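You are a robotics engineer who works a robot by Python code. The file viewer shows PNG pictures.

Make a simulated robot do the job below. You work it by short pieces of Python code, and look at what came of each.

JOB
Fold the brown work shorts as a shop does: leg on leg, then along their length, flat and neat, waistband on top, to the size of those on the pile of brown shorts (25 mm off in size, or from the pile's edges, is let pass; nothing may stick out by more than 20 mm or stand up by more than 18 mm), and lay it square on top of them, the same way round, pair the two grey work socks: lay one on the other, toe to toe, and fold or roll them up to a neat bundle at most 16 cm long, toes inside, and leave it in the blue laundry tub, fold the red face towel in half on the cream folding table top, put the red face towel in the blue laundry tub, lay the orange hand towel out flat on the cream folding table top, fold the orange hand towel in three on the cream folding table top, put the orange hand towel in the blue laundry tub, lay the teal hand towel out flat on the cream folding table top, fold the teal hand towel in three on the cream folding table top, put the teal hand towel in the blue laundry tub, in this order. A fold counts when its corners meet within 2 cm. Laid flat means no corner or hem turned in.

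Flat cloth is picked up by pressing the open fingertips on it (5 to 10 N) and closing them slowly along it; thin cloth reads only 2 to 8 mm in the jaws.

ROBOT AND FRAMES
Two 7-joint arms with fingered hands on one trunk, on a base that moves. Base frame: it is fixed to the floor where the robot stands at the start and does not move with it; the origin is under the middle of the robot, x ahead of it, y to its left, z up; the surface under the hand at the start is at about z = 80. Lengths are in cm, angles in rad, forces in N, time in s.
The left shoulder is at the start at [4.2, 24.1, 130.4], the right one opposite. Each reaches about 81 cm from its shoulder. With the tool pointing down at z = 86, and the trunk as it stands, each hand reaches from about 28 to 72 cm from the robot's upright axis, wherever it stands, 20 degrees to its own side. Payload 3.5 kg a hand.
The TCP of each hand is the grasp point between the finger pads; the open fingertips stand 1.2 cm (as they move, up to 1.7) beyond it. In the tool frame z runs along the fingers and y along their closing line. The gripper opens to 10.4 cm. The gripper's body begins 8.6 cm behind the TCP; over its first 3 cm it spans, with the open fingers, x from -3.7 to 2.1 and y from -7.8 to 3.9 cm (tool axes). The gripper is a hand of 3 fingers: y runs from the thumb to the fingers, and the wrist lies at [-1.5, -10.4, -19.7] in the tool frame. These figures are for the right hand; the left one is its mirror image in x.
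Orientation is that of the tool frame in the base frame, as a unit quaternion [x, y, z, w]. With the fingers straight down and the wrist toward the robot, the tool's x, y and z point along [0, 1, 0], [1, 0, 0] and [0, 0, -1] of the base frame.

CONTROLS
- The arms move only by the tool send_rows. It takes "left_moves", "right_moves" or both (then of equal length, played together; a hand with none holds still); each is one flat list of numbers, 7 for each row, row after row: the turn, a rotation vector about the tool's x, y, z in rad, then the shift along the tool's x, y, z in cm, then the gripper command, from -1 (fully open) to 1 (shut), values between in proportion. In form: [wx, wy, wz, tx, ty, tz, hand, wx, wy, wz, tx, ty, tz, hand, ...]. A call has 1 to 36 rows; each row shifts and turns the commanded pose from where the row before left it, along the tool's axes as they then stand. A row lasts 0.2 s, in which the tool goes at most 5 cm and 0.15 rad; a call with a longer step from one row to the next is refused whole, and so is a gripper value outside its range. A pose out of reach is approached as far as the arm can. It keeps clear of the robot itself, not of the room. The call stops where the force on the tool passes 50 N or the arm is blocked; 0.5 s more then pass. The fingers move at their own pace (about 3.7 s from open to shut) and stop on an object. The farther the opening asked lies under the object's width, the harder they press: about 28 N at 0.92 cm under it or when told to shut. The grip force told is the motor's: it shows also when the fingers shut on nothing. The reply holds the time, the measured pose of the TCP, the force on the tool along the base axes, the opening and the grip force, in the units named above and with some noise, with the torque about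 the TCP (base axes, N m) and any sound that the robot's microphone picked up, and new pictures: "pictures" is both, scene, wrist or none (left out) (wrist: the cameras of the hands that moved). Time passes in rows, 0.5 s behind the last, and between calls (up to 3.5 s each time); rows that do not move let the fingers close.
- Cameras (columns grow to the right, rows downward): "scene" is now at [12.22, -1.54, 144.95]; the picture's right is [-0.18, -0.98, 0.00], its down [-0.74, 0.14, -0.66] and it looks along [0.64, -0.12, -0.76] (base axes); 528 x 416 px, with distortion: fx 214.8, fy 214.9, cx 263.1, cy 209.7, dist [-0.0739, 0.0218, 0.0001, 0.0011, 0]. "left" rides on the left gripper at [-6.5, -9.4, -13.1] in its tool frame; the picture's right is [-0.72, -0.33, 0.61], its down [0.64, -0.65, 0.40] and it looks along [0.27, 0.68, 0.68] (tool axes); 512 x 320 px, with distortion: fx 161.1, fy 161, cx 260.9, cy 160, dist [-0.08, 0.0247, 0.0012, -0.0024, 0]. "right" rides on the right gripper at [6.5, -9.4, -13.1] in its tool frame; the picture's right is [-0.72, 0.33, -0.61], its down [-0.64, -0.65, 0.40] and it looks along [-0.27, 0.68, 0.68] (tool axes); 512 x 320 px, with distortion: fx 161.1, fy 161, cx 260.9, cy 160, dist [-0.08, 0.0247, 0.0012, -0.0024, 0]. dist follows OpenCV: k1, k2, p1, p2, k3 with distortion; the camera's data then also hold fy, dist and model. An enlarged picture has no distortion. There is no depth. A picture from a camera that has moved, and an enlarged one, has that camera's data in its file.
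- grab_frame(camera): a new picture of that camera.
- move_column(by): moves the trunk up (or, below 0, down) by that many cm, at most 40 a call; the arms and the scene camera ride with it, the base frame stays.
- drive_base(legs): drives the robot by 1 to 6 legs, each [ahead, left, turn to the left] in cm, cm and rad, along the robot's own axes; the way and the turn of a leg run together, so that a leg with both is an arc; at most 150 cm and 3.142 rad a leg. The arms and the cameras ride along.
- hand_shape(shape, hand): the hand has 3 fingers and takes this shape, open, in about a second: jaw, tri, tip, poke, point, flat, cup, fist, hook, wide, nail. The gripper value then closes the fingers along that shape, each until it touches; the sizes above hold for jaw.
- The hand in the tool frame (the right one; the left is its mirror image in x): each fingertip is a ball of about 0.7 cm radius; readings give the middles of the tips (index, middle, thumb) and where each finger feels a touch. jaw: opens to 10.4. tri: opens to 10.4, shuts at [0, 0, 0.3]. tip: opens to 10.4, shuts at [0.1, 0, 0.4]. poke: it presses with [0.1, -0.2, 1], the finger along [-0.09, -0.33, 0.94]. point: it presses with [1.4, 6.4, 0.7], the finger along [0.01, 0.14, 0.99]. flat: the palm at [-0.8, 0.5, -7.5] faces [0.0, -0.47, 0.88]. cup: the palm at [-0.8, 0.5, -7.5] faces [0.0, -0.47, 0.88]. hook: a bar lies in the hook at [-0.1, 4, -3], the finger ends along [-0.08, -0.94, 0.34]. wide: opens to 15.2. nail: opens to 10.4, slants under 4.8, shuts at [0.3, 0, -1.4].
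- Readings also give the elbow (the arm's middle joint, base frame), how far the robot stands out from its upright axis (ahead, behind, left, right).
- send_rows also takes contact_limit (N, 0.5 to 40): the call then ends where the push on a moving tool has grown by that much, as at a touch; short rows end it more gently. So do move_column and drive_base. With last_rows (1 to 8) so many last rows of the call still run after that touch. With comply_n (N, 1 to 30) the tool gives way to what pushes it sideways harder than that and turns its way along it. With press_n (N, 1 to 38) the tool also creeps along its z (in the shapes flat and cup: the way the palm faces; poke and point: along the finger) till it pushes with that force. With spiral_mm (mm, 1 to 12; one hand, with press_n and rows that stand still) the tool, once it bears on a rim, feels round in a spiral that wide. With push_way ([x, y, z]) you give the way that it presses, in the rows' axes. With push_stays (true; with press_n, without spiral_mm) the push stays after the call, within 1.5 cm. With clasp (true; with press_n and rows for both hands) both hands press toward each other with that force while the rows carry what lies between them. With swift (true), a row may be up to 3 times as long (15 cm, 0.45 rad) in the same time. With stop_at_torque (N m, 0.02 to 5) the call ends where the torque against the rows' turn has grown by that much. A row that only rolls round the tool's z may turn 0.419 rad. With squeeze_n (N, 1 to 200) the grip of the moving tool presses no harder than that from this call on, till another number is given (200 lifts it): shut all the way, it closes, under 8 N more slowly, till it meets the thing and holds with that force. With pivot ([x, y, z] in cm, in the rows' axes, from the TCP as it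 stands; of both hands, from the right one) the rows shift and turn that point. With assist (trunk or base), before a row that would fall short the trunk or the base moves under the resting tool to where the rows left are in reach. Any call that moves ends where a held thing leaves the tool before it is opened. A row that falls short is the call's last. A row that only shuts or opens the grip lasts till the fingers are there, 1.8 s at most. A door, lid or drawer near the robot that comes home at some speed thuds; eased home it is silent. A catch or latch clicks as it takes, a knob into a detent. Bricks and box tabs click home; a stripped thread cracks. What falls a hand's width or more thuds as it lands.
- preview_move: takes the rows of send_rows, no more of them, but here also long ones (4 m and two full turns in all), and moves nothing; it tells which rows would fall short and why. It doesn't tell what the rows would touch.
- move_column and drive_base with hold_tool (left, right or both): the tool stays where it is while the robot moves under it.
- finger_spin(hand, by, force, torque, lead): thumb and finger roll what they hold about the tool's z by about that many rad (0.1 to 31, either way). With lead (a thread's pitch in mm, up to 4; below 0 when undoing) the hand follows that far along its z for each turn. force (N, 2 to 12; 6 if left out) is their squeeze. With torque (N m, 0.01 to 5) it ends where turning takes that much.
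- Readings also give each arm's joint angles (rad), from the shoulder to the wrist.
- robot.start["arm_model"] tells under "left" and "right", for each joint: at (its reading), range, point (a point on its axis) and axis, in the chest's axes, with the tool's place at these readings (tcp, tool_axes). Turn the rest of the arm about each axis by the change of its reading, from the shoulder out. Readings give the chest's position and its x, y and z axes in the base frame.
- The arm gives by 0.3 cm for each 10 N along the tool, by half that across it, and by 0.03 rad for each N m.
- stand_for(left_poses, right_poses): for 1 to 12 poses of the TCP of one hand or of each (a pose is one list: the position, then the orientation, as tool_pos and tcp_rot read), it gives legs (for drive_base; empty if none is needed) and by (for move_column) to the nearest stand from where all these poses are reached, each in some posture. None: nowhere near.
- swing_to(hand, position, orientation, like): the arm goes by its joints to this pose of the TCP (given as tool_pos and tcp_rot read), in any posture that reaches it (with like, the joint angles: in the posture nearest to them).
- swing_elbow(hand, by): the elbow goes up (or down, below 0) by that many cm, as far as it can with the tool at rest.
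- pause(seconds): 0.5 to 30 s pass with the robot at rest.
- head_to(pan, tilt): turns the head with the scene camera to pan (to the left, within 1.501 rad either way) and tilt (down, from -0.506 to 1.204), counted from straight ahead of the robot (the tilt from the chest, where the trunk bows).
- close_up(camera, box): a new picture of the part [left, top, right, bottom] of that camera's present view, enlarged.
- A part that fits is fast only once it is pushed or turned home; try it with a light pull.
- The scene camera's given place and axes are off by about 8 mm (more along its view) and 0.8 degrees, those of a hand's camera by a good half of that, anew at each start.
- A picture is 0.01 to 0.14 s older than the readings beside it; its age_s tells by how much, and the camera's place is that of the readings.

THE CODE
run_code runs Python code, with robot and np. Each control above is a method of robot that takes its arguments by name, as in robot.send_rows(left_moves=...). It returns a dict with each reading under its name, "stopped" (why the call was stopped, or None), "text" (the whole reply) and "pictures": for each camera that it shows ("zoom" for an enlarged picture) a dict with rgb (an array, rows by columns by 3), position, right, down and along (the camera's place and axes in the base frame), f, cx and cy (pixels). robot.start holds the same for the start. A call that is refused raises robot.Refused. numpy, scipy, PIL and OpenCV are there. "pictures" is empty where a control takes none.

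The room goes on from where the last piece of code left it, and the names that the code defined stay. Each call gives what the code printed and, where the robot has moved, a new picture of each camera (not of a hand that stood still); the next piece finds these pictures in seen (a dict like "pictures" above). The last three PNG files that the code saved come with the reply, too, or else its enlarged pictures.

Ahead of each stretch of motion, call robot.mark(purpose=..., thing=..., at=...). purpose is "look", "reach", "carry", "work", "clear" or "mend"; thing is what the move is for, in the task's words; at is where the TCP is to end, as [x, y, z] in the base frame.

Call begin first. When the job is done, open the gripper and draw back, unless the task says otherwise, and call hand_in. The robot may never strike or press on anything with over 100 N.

Request:
begin()

```text
The code runs in /workdir/runs/start0.
time_s: 0.0
left_tool_pos: [38.42, 14.22, 104.12]
left_tcp_rot: [0.707, 0.707, 0.0, 0.0]
left_contact_force: [0.0, 0.0, 0.0]
left_torque: [0.0, 0.0, 0.0]
left_opening: 10.37
left_grasp_force: 0.0
left_shape: jaw
left_fingertips: [[-0.61, 5.76, 0.23], [1.08, 5.88, 0.47], [-0.05, -5.92, 0.17]]
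left_joint angles: [0.278, 0.026, -0.377, 2.417, -0.145, -2.002, 0.293]
left_elbow: [13.3, 23.81, 101.4]
right_tool_pos: [49.26, -28.24, 111.35]
right_tcp_rot: [0.708, 0.706, 0.0, 0.001]
right_contact_force: [0.0, 0.0, 0.0]
right_torque: [0.0, 0.0, 0.0]
right_opening: 10.36
right_grasp_force: 0.1
right_shape: jaw
right_fingertips: [[0.59, 5.72, 0.27], [-1.12, 5.97, 0.46], [0.0, -5.83, 0.24]]
right_joint angles: [0.737, 0.689, -0.316, 2.053, 0.674, -1.778, 0.545]
right_elbow: [21.2, -42.5, 113.4]
trunk travel left (down, up): [-39.9, 35.5]
robot x, y, heading: [-0.02, -0.02, -0.003]
stands out: [57.0, 24.0, 30.0, 50.0]
chest position: [2.24, -0.0, 130.48]
chest axes: [[0.9981, 0.0, -0.0621], [0.0, 1.0, 0.0], [0.0621, 0.0, 0.9981]]
head pan, tilt: [-0.183, 0.855]
at 0 s; pictures: scene, right, left
```

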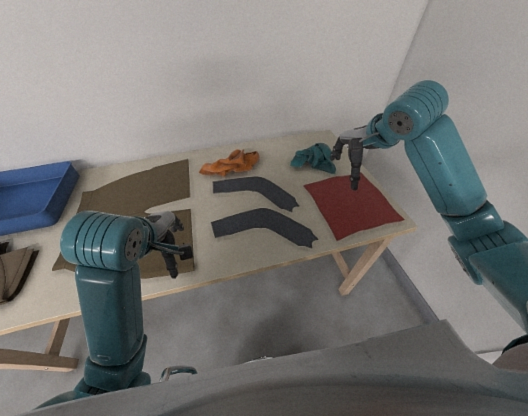

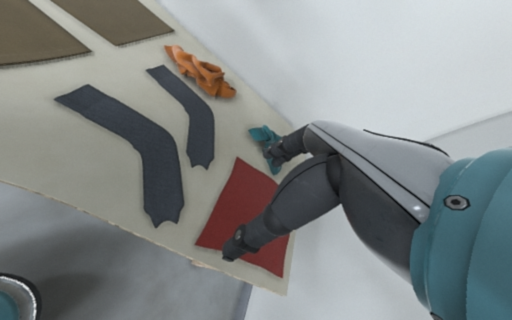

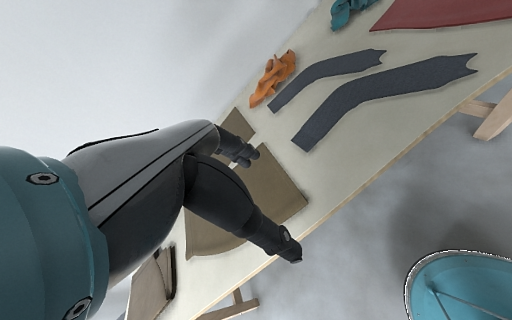

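```python
import json
s=robot.start
print(s.keys())
for k,v in s['pictures'].items():
    print(k,{kk:(vv if kk!='rgb' else vv.shape) for kk,vv in v.items()})
print(json.dumps(s['arm_model'])[:4000])
print([m for m in dir(robot) if not m.startswith('_')])
r=robot.close_up(camera='scene',box=[0,120,264,328])
print(r['text'])
print({kk:(vv if kk!='rgb' else vv.shape) for kk,vv in r['pictures']['zoom'].items()})
r2=robot.close_up(camera='scene',box=[180,100,444,308])
```

```text
dict_keys(['stopped', 'text', 'time_s', 'left_tool_pos', 'left_tcp_rot', 'left_contact_force', 'left_torque', 'left_opening', 'left_grasp_force', 'left_shape', 'left_fingertips', 'left_joint angles', 'left_elbow', 'right_tool_pos', 'right_tcp_rot', 'right_contact_force', 'right_torque', 'right_opening', 'right_grasp_force', 'right_shape', 'right_fingertips', 'right_joint angles', 'right_elbow', 'trunk travel left (down, up)', 'robot x, y, heading', 'stands out', 'chest position', 'chest axes', 'head pan, tilt', 'pictures', 'arm_model'])
scene {'position': array([ 12.22,  -1.54, 144.95]), 'right': array([-0.1815, -0.9834,  0.    ]), 'down': array([-0.7424,  0.137 , -0.6558]), 'along': array([ 0.6449, -0.119 , -0.755 ]), 'f': 214.8, 'cx': 263.1, 'cy': 209.7, 'fy': 214.9, 'dist': array([-0.0739,  0.0218,  0.0001,  0.0011,  0.    ]), 'model': 'radial', 'age_s': 0.02, 'rgb': (416, 528, 3)}
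right {'position': array([ 39.99, -21.8 , 124.41]), 'right': array([ 0.324 , -0.7178,  0.6162]), 'down': array([-0.6524, -0.6413, -0.4039]), 'along': array([ 0.6851, -0.2712, -0.6761]), 'f': 161.1, 'cx': 260.9, 'cy': 160.0, 'fy': 161.0, 'dist': array([-0.08  ,  0.0247,  0.0012, -0.0024,  0.    ]), 'model': 'radial', 'age_s': 0.029, 'rgb': (320, 512, 3)}
left {'position': array([ 29.07,   7.79, 117.3 ]), 'right': array([-0.3256, -0.7201, -0.6127]), 'down': array([-0.6529,  0.6399, -0.4052]), 'along': array([ 0.6838,  0.2682, -0.6786]), 'f': 161.1, 'cx': 260.9, 'cy': 160.0, 'fy': 161.0, 'dist': array([-0.08  ,  0.0247,  0.0012, -0.0024,  0.    ]), 'model': 'radial', 'age_s': 0.046, 'rgb': (320, 512, 3)}
{"left": {"at": [0.27716, 0.02653, -0.37647, 2.4178, -0.14451, -2.00207, 0.29391], "range": [[-1.15192, 2.96706], [-0.40143, 2.56563], [-2.56563, 2.56563], [0.03491, 2.51327], [-2.86234, 2.86234], [-2.00713, 2.00713], [-3.00197, 3.00197]], "point": [[2.0, 17.35, 0.0], [2.0, 24.05, 0.0], [4.48, 24.29, -8.7], [12.83, 23.79, -28.29], [18.75, 20.71, -21.73], [26.11, 15.73, -5.02], [29.69, 15.73, -9.2]], "axis": [[0.0, -1.0, 0.0], [0.9618, 0.0, 0.2737], [-0.2736, -0.0265, 0.9615], [-0.3468, -0.9297, -0.1243], [-0.3891, 0.2632, -0.8828], [-0.2202, -0.9571, -0.1882], [-0.6499, 0.0001, 0.76]], "slides": [false, false, false, false, false, false, false], "tcp": [37.75, 14.22, -24.06], "tool_axes": [[0.0001, 1.0, 0.0], [0.9981, -0.0001, 0.0617], [0.0617, 0.0, -0.9981]]}, "right": {"at": [0.73583, 0.68871, -0.31608, 2.05268, 0.67352, -1.77814, 0.54472], "range": [[-1.15192, 2.96706], [-0.40143, 2.56563], [-2.56563, 2.56563], [0.03491, 2.51327], [-2.86234, 2.86234], [-2.00713, 2.00713], [-3.00197, 3.00197]], "point": [[2.0, -17.35, 0.0], [2.0, -24.05, 0.0], [6.69, -29.8, -5.18], [20.03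, -42.53, -15.85], [26.94, -39.31, -10.41], [36.44, -29.71, 2.86], [40.02, -29.72, -1.32]], "axis": [[0.0, -1.0, 0.0], [-0.7413, 0.0, -0.6712], [0.5182, -0.6355, -0.5724], [-0.175, -0.7338, 0.6564], [0.5017, 0.5072, 0.7007], [0.3917, -0.8555, 0.3387], [0.6514, -0.0022, -0.7587]], "slides": [false, false, false, false, false, false, false], "tcp": [48.12, -28.24, -16.17], "tool_axes": [[0.0017, 1.0, -0.0014], [0.998, -0.0016, 0.0636], [0.0636, -0.0015, -0.998]]}}
['Refused', 'start']
1.87 times; it has an f, cx and cy of its own
{'position': array([ 12.22,  -1.54, 144.95]), 'right': array([-0.1815, -0.9834,  0.    ]), 'down': array([-0.7424,  0.137 , -0.6558]), 'along': array([ 0.6449, -0.119 , -0.755 ]), 'f': 400.9, 'cx': 526.3, 'cy': 180.9, 'age_s': 0.02, 'rgb': (419, 528, 3)}
at 0 s; pictures: 002_zoom.png, 003_zoom.png
```

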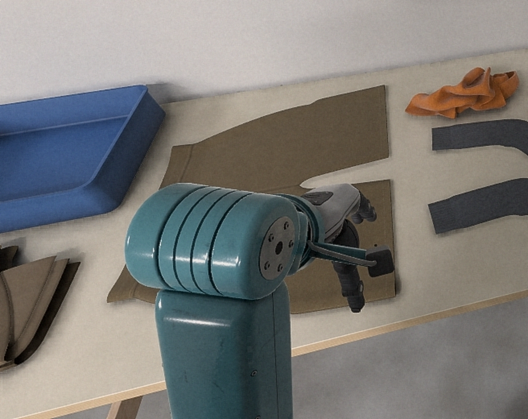

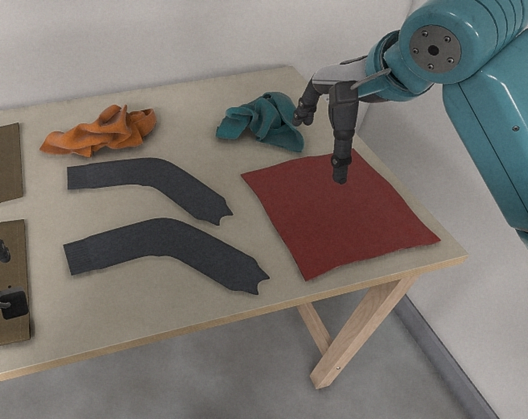

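```python
import numpy as np, cv2
from PIL import Image
from scipy.spatial.transform import Rotation as R
np.set_printoptions(precision=2,suppress=True,linewidth=160)
ZT=80.0
def camK(p):
    K=np.array([[p['f'],0,p['cx']],[0,p.get('fy',p['f']),p['cy']],[0,0,1.]])
    d=np.array(p.get('dist',np.zeros(5)),float)
    Rm=np.array([p['right'],p['down'],p['along']],float)
    return K,d,Rm,np.array(p['position'],float)
def ray(p,uv):
    K,d,Rm,c=camK(p)
    uv=np.array(uv,float).reshape(-1,1,2)
    n=cv2.undistortPointsIter(uv,K,d,None,None,(3,50,1e-9)).reshape(-1,2)
    v=np.c_[n,np.ones(len(n))]@Rm
    return c,v/np.linalg.norm(v,axis=1,keepdims=True)
def p2w(p,uv,z=None):
    z=ZT if z is None else z
    c,v=ray(p,uv)
    t=(z-c[2])/v[:,2]
    o=c+v*t[:,None]
    return o if len(o)>1 else o[0]
def w2p(p,P):
    K,d,Rm,c=camK(p)
    P=np.array(P,float).reshape(-1,3)
    q=(P-c)@Rm.T
    x=q[:,0]/q[:,2];y=q[:,1]/q[:,2];r2=x*x+y*y
    k=1+d[0]*r2+d[1]*r2**2+d[4]*r2**3
    xd=x*k+2*d[2]*x*y+d[3]*(r2+2*x*x);yd=y*k+d[2]*(r2+2*y*y)+2*d[3]*x*y
    uv=np.c_[K[0,0]*xd+K[0,2],K[1,1]*yd+K[1,2]]
    uv[(q[:,2]<=0.1)|(r2>6)]=-1000
    return uv
def ortho(p,x0,x1,y0,y1,s=10,z=None,name=None,grid=5,gain=1.0):
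    # top view: up = +x, left = +y
    z=ZT if z is None else z
    H=int((x1-x0)*s);W=int((y1-y0)*s)
    X=x1-(np.arange(H)+.5)/s;Y=y1-(np.arange(W)+.5)/s
    XX,YY=np.meshgrid(X,Y,indexing='ij')
    uv=w2p(p,np.c_[XX.ravel(),YY.ravel(),np.full(XX.size,z)]).astype(np.float32).reshape(H,W,2)
    im=cv2.remap(np.ascontiguousarray(p['rgb']),uv[...,0],uv[...,1],cv2.INTER_CUBIC)
    raw=im.copy()
    if name:
        im=np.clip(im.astype(float)*gain,0,255).astype(np.uint8)
        ov=im.copy()
        if grid:
            for x in range(int(np.ceil(x0/grid))*grid,int(x1)+1,grid):
                r=int((x1-x)*s);cv2.line(ov,(0,r),(W,r),(255,255,0) if x%10==0 else (255,255,255),1)
            for y in range(int(np.ceil(y0/grid))*grid,int(y1)+1,grid):
                c=int((y1-y)*s);cv2.line(ov,(c,0),(c,H),(255,255,0) if y%10==0 else (255,255,255),1)
            im=cv2.addWeighted(im,.75,ov,.25,0)
            for x in range(int(np.ceil(x0/grid))*grid,int(x1)+1,grid):
                r=int((x1-x)*s);cv2.putText(im,str(x),(2,r-2),0,.4,(255,0,0),1)
            for y in range(int(np.ceil(y0/grid))*grid,int(y1)+1,grid):
                c=int((y1-y)*s);cv2.putText(im,str(y),(c+2,12),0,.4,(255,0,0),1)
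        Image.fromarray(im).save(name)
    return raw
S0=robot.start['pictures']
ortho(S0['scene'],20,110,-70,70,s=7,name='o_scene.png')
robot.mark(purpose='look',thing='pile of brown shorts and blue laundry tub',at=[38.4,14.2,104.1])
r=robot.head_to(pan=0.65,tilt=0.85)
S1=r['pictures']['scene']
ortho(S1,20,110,-10,120,s=7,name='o_scene2.png')
print(r['text'])
```

```text
time_s: 1.6
left_tool_pos: [38.42, 14.22, 104.12]
left_tcp_rot: [0.707, 0.707, 0.0, 0.0]
left_contact_force: [-0.1, -0.2, -0.1]
left_torque: [0.02, -0.01, 0.02]
left_opening: 10.37
left_grasp_force: 0.0
left_shape: jaw
left_fingertips: [[-0.61, 5.76, 0.23], [1.08, 5.88, 0.47], [-0.05, -5.92, 0.17]]
left_joint angles: [0.278, 0.026, -0.377, 2.417, -0.145, -2.002, 0.293]
left_elbow: [13.3, 23.81, 101.4]
right_tool_pos: [49.26, -28.24, 111.35]
right_tcp_rot: [0.708, 0.706, 0.0, 0.001]
right_contact_force: [-0.2, 0.2, -0.1]
right_torque: [-0.03, -0.04, -0.02]
right_opening: 10.36
right_grasp_force: 0.1
right_shape: jaw
right_fingertips: [[0.59, 5.72, 0.27], [-1.12, 5.97, 0.46], [0.0, -5.83, 0.24]]
right_joint angles: [0.737, 0.689, -0.316, 2.053, 0.674, -1.778, 0.545]
right_elbow: [21.2, -42.5, 113.4]
trunk travel left (down, up): [-39.9, 35.5]
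robot x, y, heading: [-0.02, -0.02, -0.003]
stands out: [57.0, 24.0, 30.0, 50.0]
chest position: [2.23, -0.0, 130.48]
chest axes: [[0.9981, 0.0, -0.0621], [0.0, 1.0, 0.0], [0.0621, 0.0, 0.9981]]
head pan, tilt: [0.648, 0.852]
at 2 s; pictures: scene, o_scene.png, o_scene2.png
```

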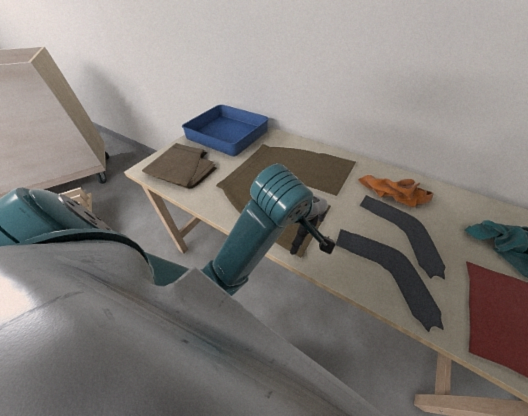

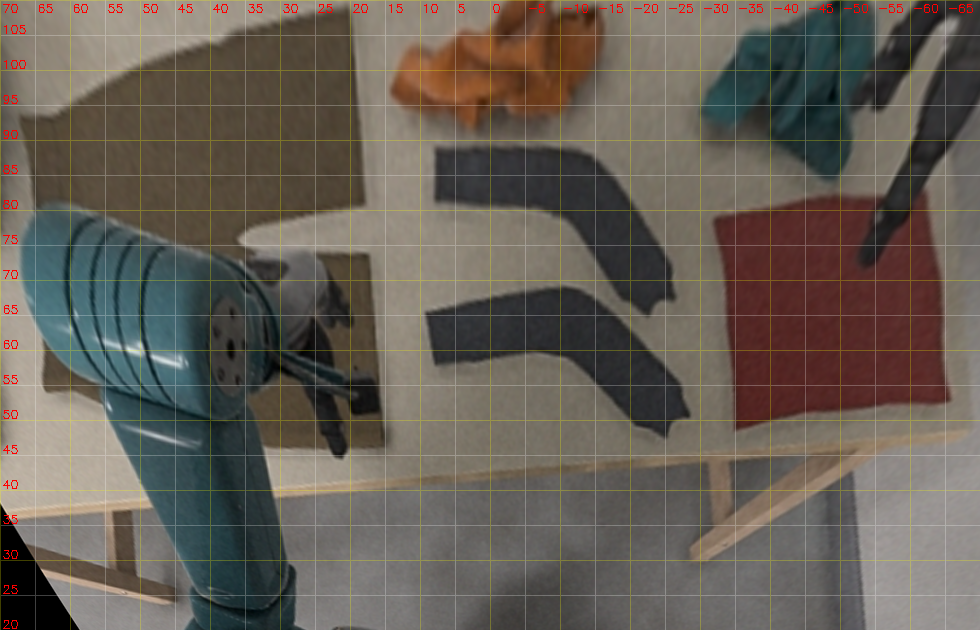

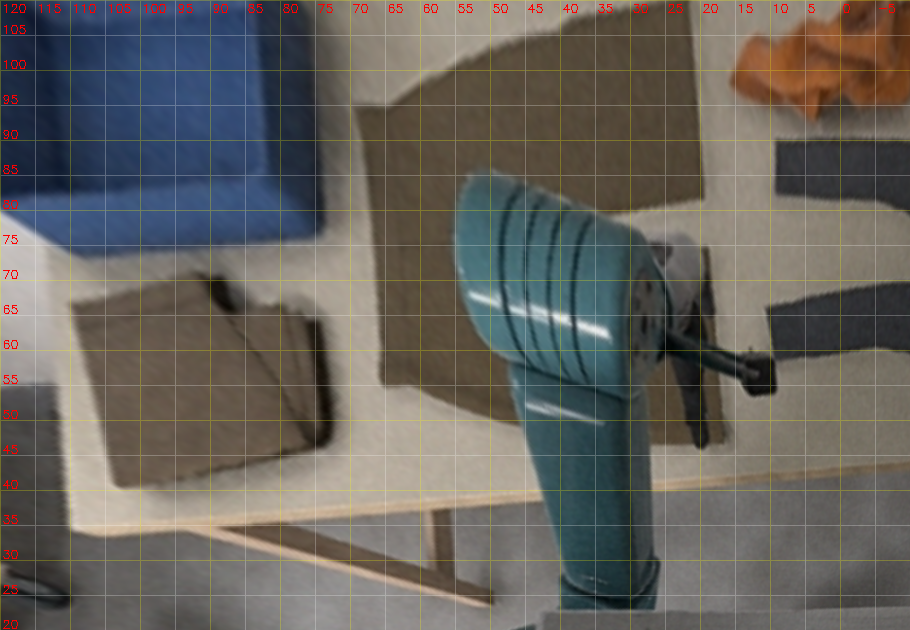

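```python
z1=robot.close_up(camera='scene',box=[135,130,225,200])['pictures']['zoom']
z2=robot.close_up(camera='scene',box=[200,125,370,265])['pictures']['zoom']
z3=robot.close_up(camera='scene',box=[170,90,280,170])['pictures']['zoom']
```

```text
at 2 s; pictures: 006_zoom.png, 007_zoom.png, 008_zoom.png
```

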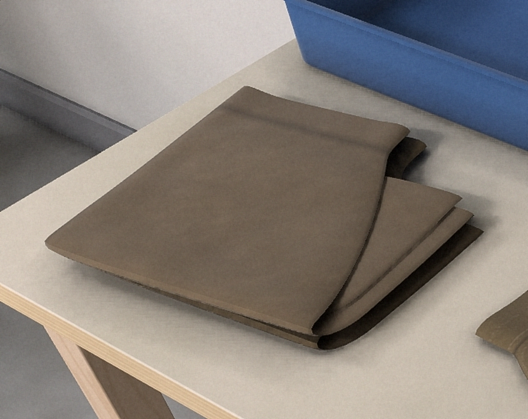

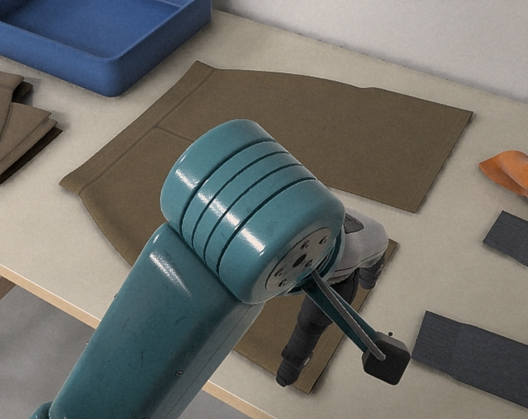

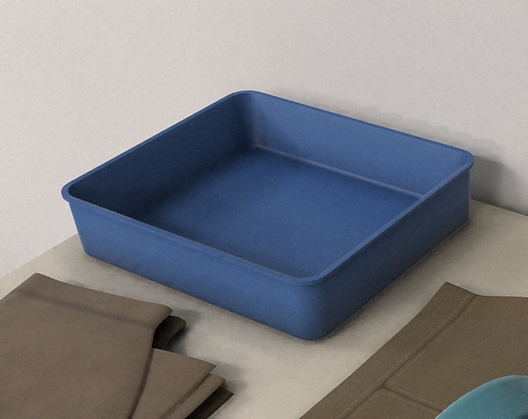

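```python
print('leg feet',p2w(S0['scene'],[[345,293],[397,238]],0), p2w(S0['scene'],[[75,365]],0))
print('table',p2w(S0['scene'],[[415,229],[330,131],[0,331],[200,285]]),p2w(S1,[[125,173],[400,330],[270,123]]))
print('shorts',p2w(z2,[[60,184],[198,61],[474,112],[417,212],[397,241],[312,394]]))
qd=[0.7071,0.7071,0,0]
for L,Rr in [([93,64,81],[105,24,81]),([90,64,81],[100,24,81]),([57,63,81],[49,20,81])]:
    r=robot.stand_for(left_poses=[L+qd],right_poses=[Rr+qd]); print(r)
r=robot.stand_for(left_poses=[[93,64,81]+qd,[57,63,81]+qd],right_poses=[[105,24,81]+qd,[49,20,81]+qd]); print(r)
for c in ['left','right']:
    g=robot.grab_frame(camera=c)['pictures'][c]
    Image.fromarray(g['rgb']).resize((1024,640),Image.BICUBIC).save(c+'.png')
```

```text
leg feet [[  52.35  -65.42    0.  ]
 [  85.83 -126.88    0.  ]] [ 40.06 102.83   0.  ]
table [[ 47.54 -67.15  80.  ]
 [122.01 -62.67  80.  ]
 [ 36.84  69.1   80.  ]
 [ 40.8   13.14  80.  ]] [[ 34.21 108.13  80.  ]
 [ 43.58 -17.6   80.  ]
 [116.98  80.14  80.  ]]
shorts [[ 54.68  64.83  80.  ]
 [ 94.68  68.65  80.  ]
 [110.59  21.18  80.  ]
 [ 81.94  18.81  80.  ]
 [ 74.86  18.63  80.  ]
 [ 46.89  16.03  80.  ]]
{'stopped': None, 'text': 'legs: None\nby: None', 'legs': None, 'by': None, 'pictures': {}}
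{'stopped': None, 'text': 'legs: [[30.0, 37.5, 0.0], [0.0, 0.0, 0.262]]\nby: -10.0', 'legs': [[30.0, 37.5, 0.0], [0.0, 0.0, 0.262]], 'by': -10.0, 'pictures': {}}
{'stopped': None, 'text': 'legs: [[7.5, 15.0, 0.0]]\nby: -10.0', 'legs': [[7.5, 15.0, 0.0]], 'by': -10.0, 'pictures': {}}
{'stopped': None, 'text': 'legs: None\nby: None', 'legs': None, 'by': None, 'pictures': {}}
at 2 s; pictures: scene, left.png, right.png
```

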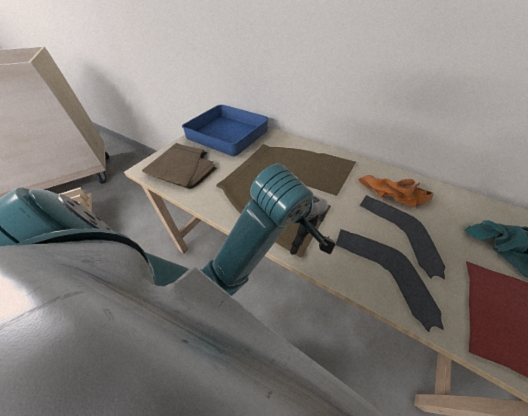

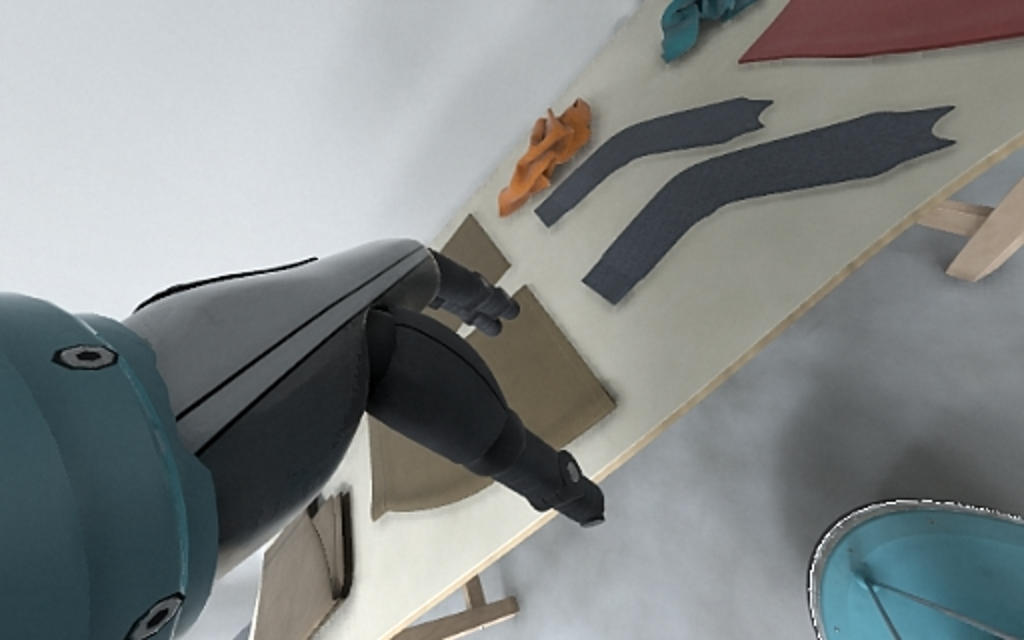

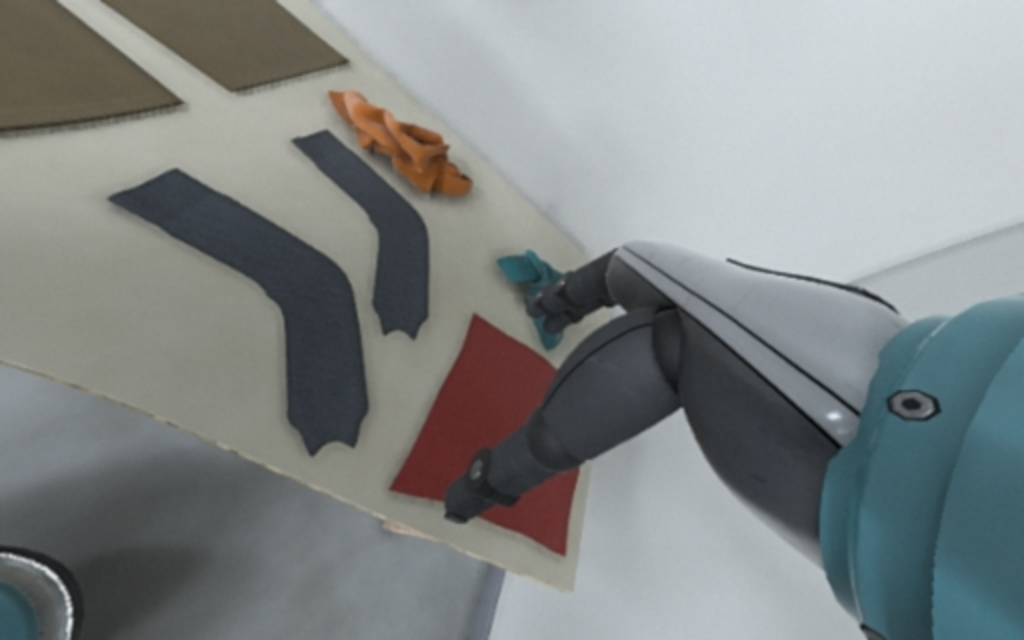

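```python
def tri(obs):
    A=np.zeros((3,3));b=np.zeros(3);ls=[]
    for p,uv in obs:
        c,v=ray(p,uv);v=v[0];M=np.eye(3)-np.outer(v,v);A+=M;b+=M@c;ls.append((M,c))
    X=np.linalg.solve(A,b)
    return X,[round(float(np.linalg.norm(M@(X-c))),2) for M,c in ls]
Lc=S0['left'];Rc=S0['right'];Sc=S0['scene']
pts={'sockA cuff near':[(Sc,(214.8,237)),(Lc,(307.5,152)),(Rc,(54,99)),(S1,(335,245))],
'sockA cuff far':[(Sc,(211.6,222)),(Lc,(291,140)),(Rc,(88,84.5)),(S1,(341,229))],
'red far-left':[(Sc,(303,186.5)),(Lc,(369,31)),(Rc,(237,157)),(S1,(467,262))],
'shorts far hem':[(Sc,(189,159.5)),(Lc,(235,107)),(Rc,(174,31)),(z2,(474,112))],
'shorts near hem':[(Sc,(194,270)),(Lc,(308,203)),(z2,(312,394))],
'waist near':[(Sc,(52,269)),(Lc,(186,260)),(z2,(60,184))]}
for k,o in pts.items():
    print(k,tri(o),[p2w(p,uv)[:2] for p,uv in o])
for P in [[100,24,81],[103,24,81],[106,24,81],[110,24,81],[-50,60,81],[60,150,81],[105,0,110],[120,0,110]]:
    r=robot.stand_for(right_poses=[P+qd]); print(P,r['legs'],r['by'])
```

```text
sockA cuff near (array([56.29,  8.51, 81.79]), [1.04, 0.79, 0.19, 0.7]) [array([57.99,  7.82]), array([56.76,  8.94]), array([56.78,  9.84]), array([58.2 ,  9.15])]
sockA cuff far (array([63.7 ,  9.72, 81.62]), [1.2, 0.88, 0.29, 0.87]) [array([65.14,  8.78]), array([64.41, 10.45]), array([64.3 , 10.97]), array([66.07, 10.33])]
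red far-left (array([ 77.84, -30.93,  80.43]), [0.64, 0.35, 0.34, 0.84]) [array([ 77.88, -31.64]), array([ 77.85, -30.97]), array([ 77.92, -30.72]), array([ 79.46, -31.26])]
shorts far hem (array([105.69,  20.35,  82.04]), [1.61, 1.27, 0.27, 0.97]) [array([107.97,  19.32]), array([109.14,  22.22]), array([108.59,  22.54]), array([110.59,  21.18])]
shorts near hem (array([41.93, 14.12, 88.09]), [1.09, 0.72, 0.65]) [array([46.22, 15.08]), array([44.86, 16.54]), array([46.89, 16.03])]
waist near (array([50.54, 58.81, 85.52]), [0.8, 0.67, 0.7]) [array([54.53, 63.58]), array([53.35, 67.22]), array([54.68, 64.83])]
[100, 24, 81] [[30.0, 37.5, 0.0], [0.0, 0.0, 0.524]] -10.0
[103, 24, 81] [[22.5, 15.0, 0.0], [0.0, 0.0, 1.047]] -20.0
[106, 24, 81] [[30.0, 22.5, 0.0], [0.0, 0.0, 1.047]] -10.0
[110, 24, 81] [[30.0, 22.5, 0.0], [0.0, 0.0, 1.047]] -10.0
[-50, 60, 81] [[-37.5, 52.5, 0.0]] -10.0
[60, 150, 81] [[7.5, 120.0, 0.0], [0.0, 0.0, 0.524]] -30.0
[105, 0, 110] [[30.0, 15.0, 0.0], [0.0, 0.0, 0.524]] -10.0
[120, 0, 110] None None
at 2 s; pictures: scene
```

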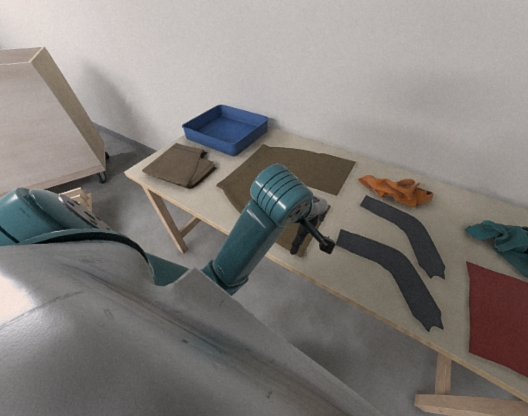

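```python
import time
def zoom(cam,box):
    p=robot.close_up(camera=cam,box=[float(b) for b in box])['pictures']['zoom'];p['cam']=cam;return p
def grab(cam):
    p=robot.grab_frame(camera=cam)['pictures'][cam];p['cam']=cam;return p
for k in S0: S0[k]['cam']=k
S1['cam']='scene'
st=robot.start
def tips(st,h):
    Rm=R.from_quat(st[h+'_tcp_rot']).as_matrix()
    return np.array(st[h+'_tool_pos'])+np.array(st[h+'_fingertips'])@Rm.T
t0=time.time()
def show_tips(p,P,name,sc=2):
    im=cv2.resize(p['rgb'],None,fx=sc,fy=sc,interpolation=cv2.INTER_CUBIC)
    im=(255*(im/255.)**0.6).astype(np.uint8)
    for X in P:
        uv=w2p(p,X)[0];rr=0.7*p['f']/((X-p['position'])@p['along'])
        cv2.circle(im,tuple(((uv+.5)*sc-.5).round().astype(int).tolist()),int(rr*sc),(255,0,0),1)
        print(name,uv,rr)
    Image.fromarray(im).save(name)
zs=zoom('scene',[285,190,365,260]);show_tips(zs,tips(st,'left'),'a.png')
zl=zoom('left',[210,120,330,280]);show_tips(zl,tips(st,'left'),'b.png')
zr=zoom('right',[200,120,320,280]);show_tips(zr,tips(st,'right'),'c.png')
print(time.time()-t0)
```

```text
a.png [222.1  193.81] 17.021635396492734
a.png [185.96 176.22] 16.72647033039607
a.png [ 58.69 388.06] 19.230561589868064
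b.png [223.37  67.91] 10.28659663365588
b.png [208.02  83.89] 9.955510692112453
b.png [294.56 248.9 ] 16.466044492403586
c.png [269.74  68.87] 10.376745906306757
c.png [286.34  83.68] 10.012833471176672
c.png [198.61 249.61] 16.53417913986434
1.703204870223999
at 2 s; pictures: a.png, b.png, c.png
```

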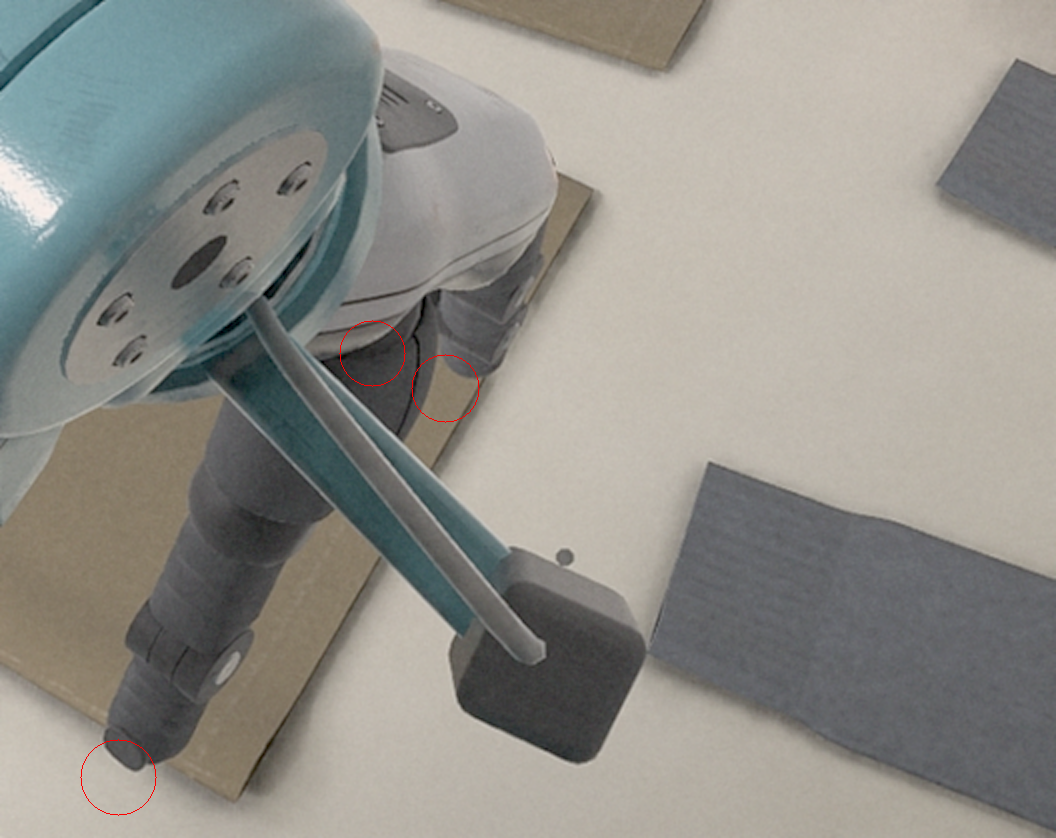

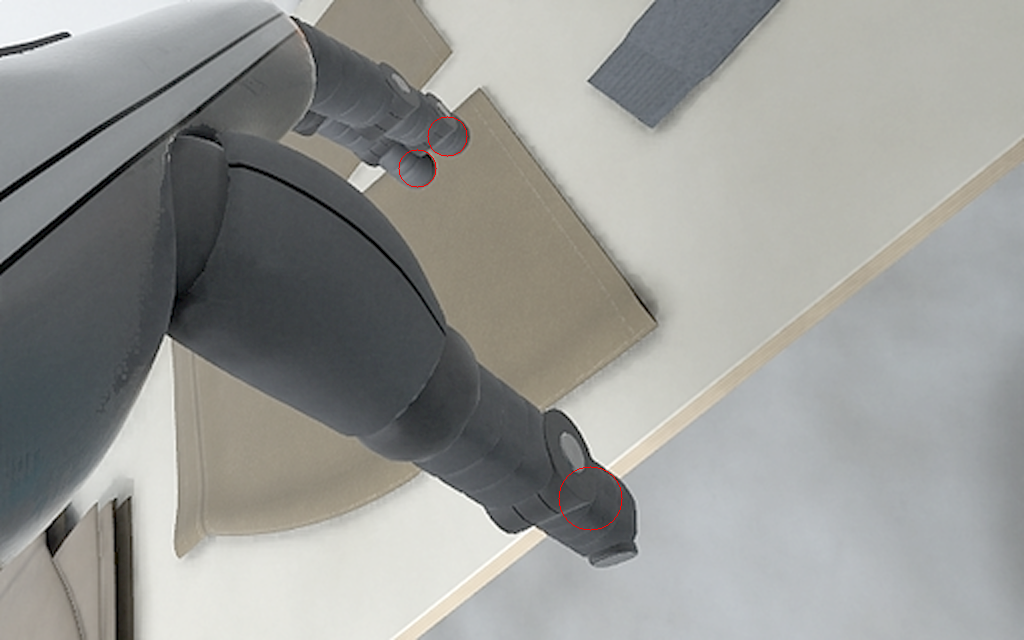

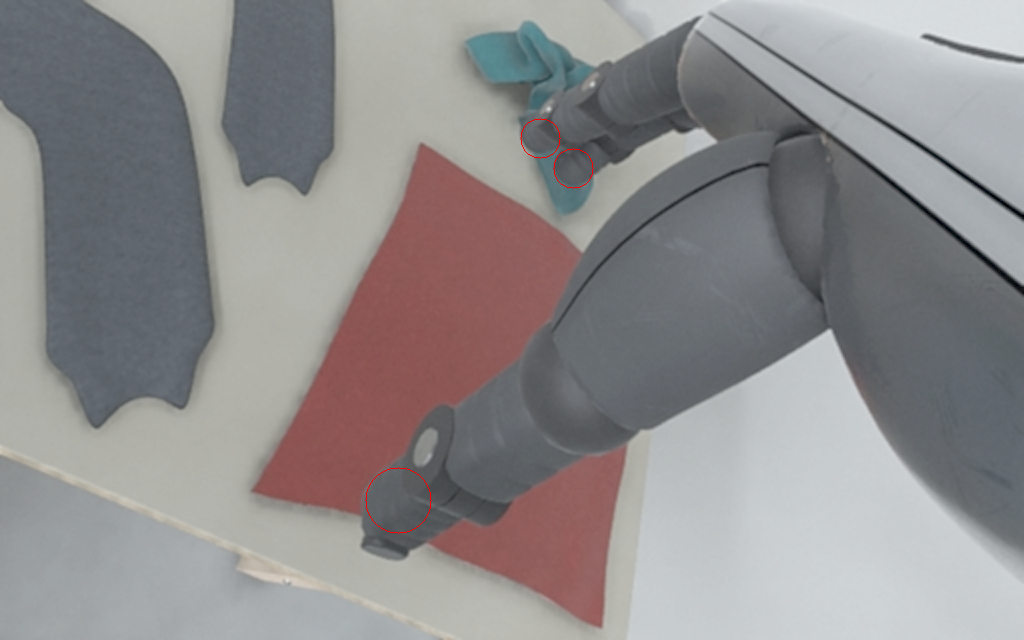

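```python
from scipy.optimize import least_squares
CAL={c:np.zeros(6) for c in ['scene','left','right']}
def camK(p,cal=None):
    K=np.array([[p['f'],0,p['cx']],[0,p.get('fy',p['f']),p['cy']],[0,0,1.]])
    d=np.array(p.get('dist',np.zeros(5)),float)
    Rm=np.array([p['right'],p['down'],p['along']],float);c=np.array(p['position'],float)
    k=CAL[p['cam']]
    c=c+k[3:]@Rm
    Rm=R.from_rotvec(k[:3]).as_matrix().T@Rm
    return K,d,Rm,c
for z in (z1,z2,z3): z['cam']='scene'
FEAT={'sAn':(57,9),'sAf':(64.5,10),'sBn':(82,9.5),'sBf':(89.5,9.5),'redFL':(78,-31),'redNL':(49,-34),'hemFar':(109,21.5),'hemFarIn':(81,19),'hemNear':(45.5,16.3),'hemNearIn':(74,18),'waistN':(54,65),'waistF':(94,68),'toeA':(49,-25),'toeB':(67,-23),'redNR':(53,-64),'tabNR':(48,-67)}
def visible(p,P,m=12):
    uv=w2p(p,P)[0];h,w=p['rgb'].shape[:2]
    return m<uv[0]<w-m and m<uv[1]<h-m
def zoom_at(cam,base,P,half=6):
    c=np.array(P,float)
    uv=w2p(base,[c+[a,b,0] for a in(-half,half) for b in (-half,half)])
    h,w=base['rgb'].shape[:2]
    m=uv.mean(0);sx=max(np.ptp(uv[:,0])/2,w/12);sy=max(np.ptp(uv[:,1])/2,h/12)
    box=[max(0,m[0]-sx),max(0,m[1]-sy),min(w,m[0]+sx),min(h,m[1]+sy)]
    return zoom(cam,box)
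views={'S0':{},'S1':{},'L0':{},'R0':{}}
for n,(x,y) in FEAT.items():
    P=[x,y,80.2]
    if visible(S0['scene'],P): views['S0'][n]=S0['scene']
    if visible(S1,P): views['S1'][n]=zoom_at('scene',S1,P)
    if visible(S0['left'],P,5): views['L0'][n]=zoom_at('left',S0['left'],P)
    if visible(S0['right'],P,5): views['R0'][n]=zoom_at('right',S0['right'],P)
def patch(p,x,y,half=6,s=10,z=80.2): return ortho(p,x-half,x+half,y-half,y+half,s=s,z=z)
def montage(views,FEAT,name):
    rows=[]
    for v in views:
        row=[]
        for n,(x,y) in FEAT.items():
            im=patch(views[v][n],x,y,s=8).copy() if n in views[v] else np.zeros((96,96,3),np.uint8)
            cv2.putText(im,n,(1,9),0,.35,(255,0,0),1);cv2.drawMarker(im,(48,48),(255,255,0),0,6)
            row.append(np.pad(im,((1,1),(1,1),(0,0))))
        rows.append(np.hstack(row))
    Image.fromarray(np.vstack(rows)).save(name)
montage(views,FEAT,'m.png')
```

```text
at 2 s; pictures: m.png
```

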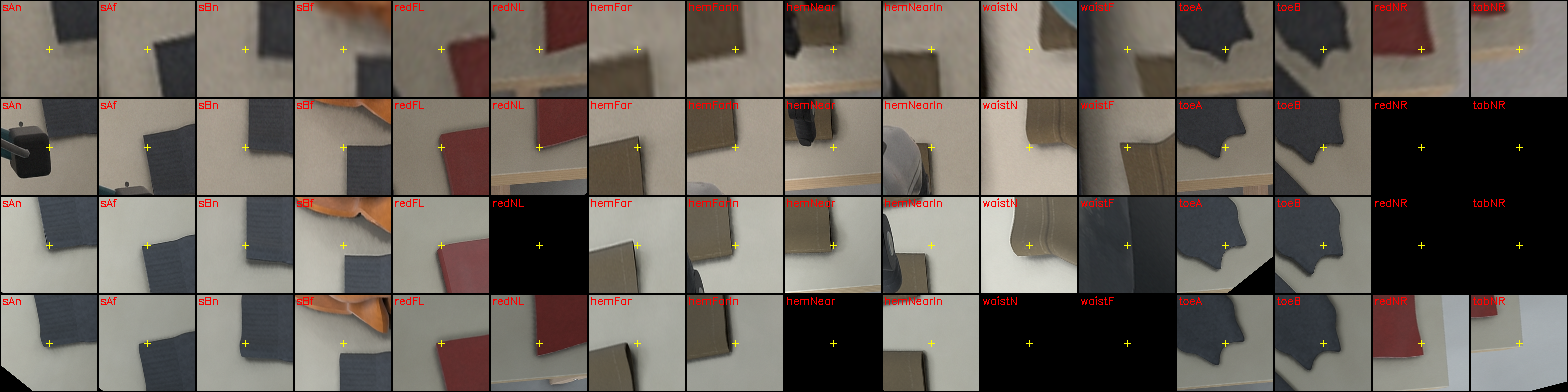

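```python
def gray(im): return cv2.GaussianBlur(im.astype(np.float32)[...,1],(0,0),2)
def match(pa,pb,x,y,z,half=3,rng=3,s=10):
    T=gray(patch(pa,x,y,half,s,z));I=gray(patch(pb,x,y,half+rng,s,z))
    m=cv2.matchTemplate(I,T,cv2.TM_CCOEFF_NORMED);i,j=np.unravel_index(m.argmax(),m.shape)
    return np.array([x-(i/s-rng),y-(j/s-rng),z]),m.max()
OBS=[] # (feature name, picture, uv)
skip={('S1','sAn'),('S1','hemNear'),('S1','hemNearIn'),('L0','waistF'),('S0','sBf'),('S0','tabNR'),('S0','waistN'),('S0','waistF'),('R0','hemFar')}
for n,(x,y) in FEAT.items():
    vs=[v for v in ['L0','R0','S1','S0'] if n in views[v] and (v,n) not in skip]
    if len(vs)<2: continue
    ref=views[vs[0]][n];OBS.append((n,ref,w2p(ref,[x,y,80.2])[0]))
    for v in vs[1:]:
        X,sc=match(ref,views[v][n],x,y,80.2)
        print(n,vs[0],v,X[:2]-[x,y],round(sc,2))
        if sc>0.9: OBS.append((n,views[v][n],w2p(views[v][n],X)[0]))
TIPOBS=[(zs,tips(st,'left')[0],np.array([473,352])/2,0.1),(zl,tips(st,'left')[0],np.array([446,136])/2,.05),(zl,tips(st,'left')[1],np.array([416,168])/2,.05),(zr,tips(st,'right')[0],np.array([541,137])/2,.05),(zr,tips(st,'right')[1],np.array([573,167])/2,.05)]
ZF=80.2
def fit(zprior=(80.3,0.7)):
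    global ZF
    def res(x):
        for i,c in enumerate(['scene','left','right']): CAL[c]=x[6*i:6*i+6]*[.01,.01,.01,1,1,1]
        out=[]
        names=sorted(set(o[0] for o in OBS))
        for n in names:
            P=np.array([p2w(p,uv,x[18])[:2] for m,p,uv in OBS if m==n])
            out+=list(((P-P.mean(0))/0.15).ravel())
        for p,X,uv,sg in TIPOBS:
            c,v=ray(p,uv);d=X-c;out+=list((d-(d@v[0])*v[0])/sg)
        out+=list(x[0:3]/0.9)+list(x[3:6]/0.55)
        for i in (6,12): out+=list(x[i:i+3]/0.5)+list(x[i+3:i+6]/0.3)
        out.append((x[18]-zprior[0])/zprior[1])
        return np.array(out)
    o=least_squares(res,np.r_[np.zeros(18),zprior[0]],loss='soft_l1');rr=res(o.x);ZF=o.x[18]
    sd=np.sqrt(np.diag(np.linalg.inv(o.jac.T@o.jac)))
    print(o.x[:18].reshape(3,6),o.x[18],'rms',np.sqrt((rr**2).mean()),'\nsd',sd)
fit()
montage(views,FEAT,'m.png')
```

```text
sAn L0 R0 [0.2 0.4] 1.0
sAn L0 S0 [ 1.6 -1.4] 0.99
sAf L0 R0 [0.1 0.4] 1.0
sAf L0 S1 [ 1.6 -0.2] 1.0
sAf L0 S0 [ 0.9 -1.6] 1.0
sBn L0 R0 [0.4 0.6] 0.99
sBn L0 S1 [ 1.7 -0.3] 1.0
sBn L0 S0 [ 1.5 -1.6] 1.0
sBf L0 R0 [0.1 0.6] 0.99
sBf L0 S1 [ 1.5 -0.3] 1.0
redFL L0 R0 [0.3 0. ] 0.99
redFL L0 S1 [ 1.8 -0.4] 0.99
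redFL L0 S0 [ 0.9 -1.6] 0.99
redNL R0 S1 [ 1.3 -0.1] 1.0
redNL R0 S0 [ 1.3 -1.3] 0.99
hemFar L0 S1 [ 0.9 -0.7] 0.99
hemFar L0 S0 [-0.6 -1.5] 0.98
hemFarIn L0 R0 [0.2 0.2] 0.98
hemFarIn L0 S1 [ 1.6 -0.4] 1.0
hemFarIn L0 S0 [ 1.1 -1.2] 0.99
hemNear L0 S0 [ 1.5 -1.1] 0.97
hemNearIn L0 R0 [0.1 0.2] 0.99
hemNearIn L0 S0 [ 0.7 -1.1] 0.99
waistN L0 S1 [ 1.7 -1.8] 0.99
toeA L0 R0 [0.4 0.1] 0.99
toeA L0 S1 [1.7 0. ] 1.0
toeA L0 S0 [ 1.5 -0.8] 0.97
toeB L0 R0 [0.4 0.2] 0.99
toeB L0 S1 [ 1.8 -0.1] 1.0
toeB L0 S0 [ 1.5 -0.9] 0.97
redNR R0 S0 [ 1.1 -1.2] 1.0
[[-0.39 -0.82 -0.16 -0.31  0.57 -0.87]
 [ 0.36  0.52 -0.7  -0.13  0.04  0.44]
 [-0.05 -0.32 -0.24  0.03  0.01  0.11]] 80.81108694150602 rms 0.9036555497437064 
sd [0.32 0.3  0.18 0.22 0.23 0.18 0.29 0.3  0.21 0.08 0.08 0.26 0.34 0.44 0.18 0.1  0.08 0.25 0.38]
at 2 s; pictures: m.png
```

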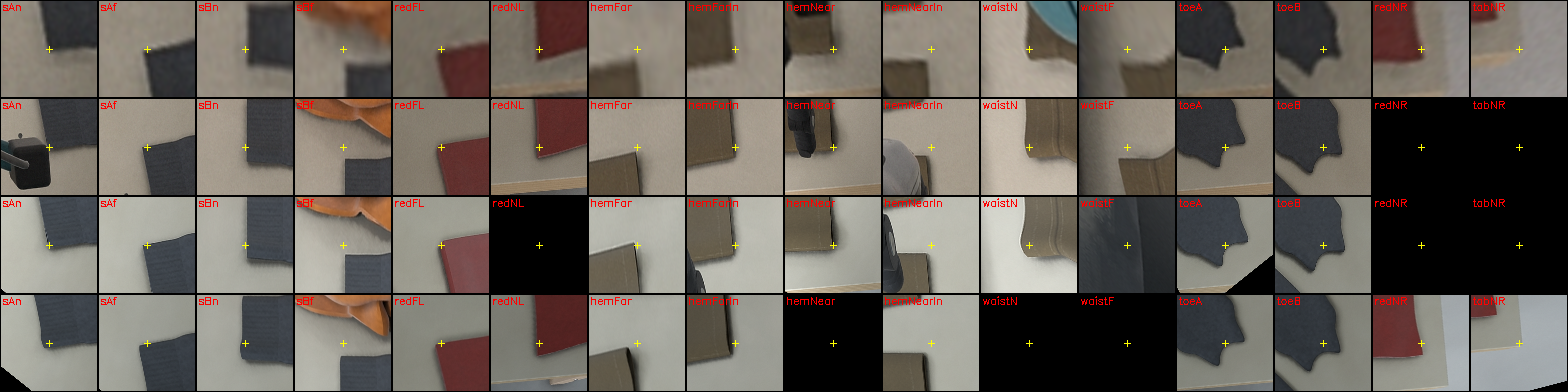

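```python
ZT=80.6
za=zoom('right',[60,0,190,70])
Image.fromarray((255*(za['rgb']/255.)**.6).astype(np.uint8)).resize((1024,640),Image.BICUBIC).save('a.png')
def draw_grid(im,x0,x1,y0,y1,s,grid=5,gamma=0.8):
    im=(255*(im/255.)**gamma).astype(np.uint8);H,W=im.shape[:2];ov=im.copy()
    xs=range(int(np.ceil(x0/grid))*grid,int(x1)+1,grid);ys=range(int(np.ceil(y0/grid))*grid,int(y1)+1,grid)
    for x in xs: r=int((x1-x)*s);cv2.line(ov,(0,r),(W,r),(255,255,0) if x%10==0 else (255,255,255),1)
    for y in ys: c=int((y1-y)*s);cv2.line(ov,(c,0),(c,H),(255,255,0) if y%10==0 else (255,255,255),1)
    im=cv2.addWeighted(im,.78,ov,.22,0)
    for x in xs: r=int((x1-x)*s);cv2.putText(im,str(x),(2,r-2),0,.4,(255,0,0),1)
    for y in ys: c=int((y1-y)*s);cv2.putText(im,str(y),(c+2,12),0,.4,(255,0,0),1)
    return im
def tiles(cam,x0,x1,y0,y1,z=None,zf=3.0):
    z=ZT if z is None else z
    base=grab(cam);h,w=base['rgb'].shape[:2]
    g=np.array([[x,y,z] for x in np.linspace(x0,x1,25) for y in np.linspace(y0,y1,25)])
    uv=w2p(base,g);ok=(uv[:,0]>0)&(uv[:,0]<w)&(uv[:,1]>0)&(uv[:,1]<h);uv=uv[ok]
    out=[base]
    if len(uv)<2: return out
    a=np.maximum(uv.min(0)-3,0);b=np.minimum(uv.max(0)+3,[w,h])
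    nx=int(np.ceil((b[0]-a[0])/(w/zf)));ny=int(np.ceil((b[1]-a[1])/(h/zf)))
    xs=np.linspace(a[0],b[0],nx+1);ys=np.linspace(a[1],b[1],ny+1)
    for i in range(nx):
        for j in range(ny):
            if not ((uv[:,0]>xs[i]-4)&(uv[:,0]<xs[i+1]+4)&(uv[:,1]>ys[j]-4)&(uv[:,1]<ys[j+1]+4)).any(): continue
            try: out.append(zoom(cam,[max(0,xs[i]-3),max(0,ys[j]-3),min(w,xs[i+1]+3),min(h,ys[j+1]+3)]))
            except robot.Refused as e: print(e)
    return out
def mosaic(ps,x0,x1,y0,y1,s=10,z=None,name=None,grid=5,gamma=0.8,marks=()):
    z=ZT if z is None else z
    H=int((x1-x0)*s);W=int((y1-y0)*s)
    XX,YY=np.meshgrid(x1-(np.arange(H)+.5)/s,y1-(np.arange(W)+.5)/s,indexing='ij')
    G=np.c_[XX.ravel(),YY.ravel(),np.full(XX.size,z)];im=np.zeros((H,W,3),np.uint8)
    for p in ps:
        uv=w2p(p,G).astype(np.float32).reshape(H,W,2);h,w=p['rgb'].shape[:2]
        ok=(uv[...,0]>1)&(uv[...,0]<w-2)&(uv[...,1]>1)&(uv[...,1]<h-2)
        t=cv2.remap(np.ascontiguousarray(p['rgb']),uv[...,0],uv[...,1],cv2.INTER_CUBIC);im[ok]=t[ok]
    if name:
        o=draw_grid(im,x0,x1,y0,y1,s,grid,gamma)
        for m in marks: cv2.drawMarker(o,(int((y1-m[1])*s),int((x1-m[0])*s)),(0,255,0),0,10)
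        Image.fromarray(o).save(name)
    return im
T1=tiles('scene',30,120,5,118,zf=4)
mosaic(T1,30,120,5,118,s=10,name='b.png')
mosaic([S0['scene']],35,120,5,80,s=10,name='c.png');
```

```text
at 2 s; pictures: a.png, b.png, c.png
```

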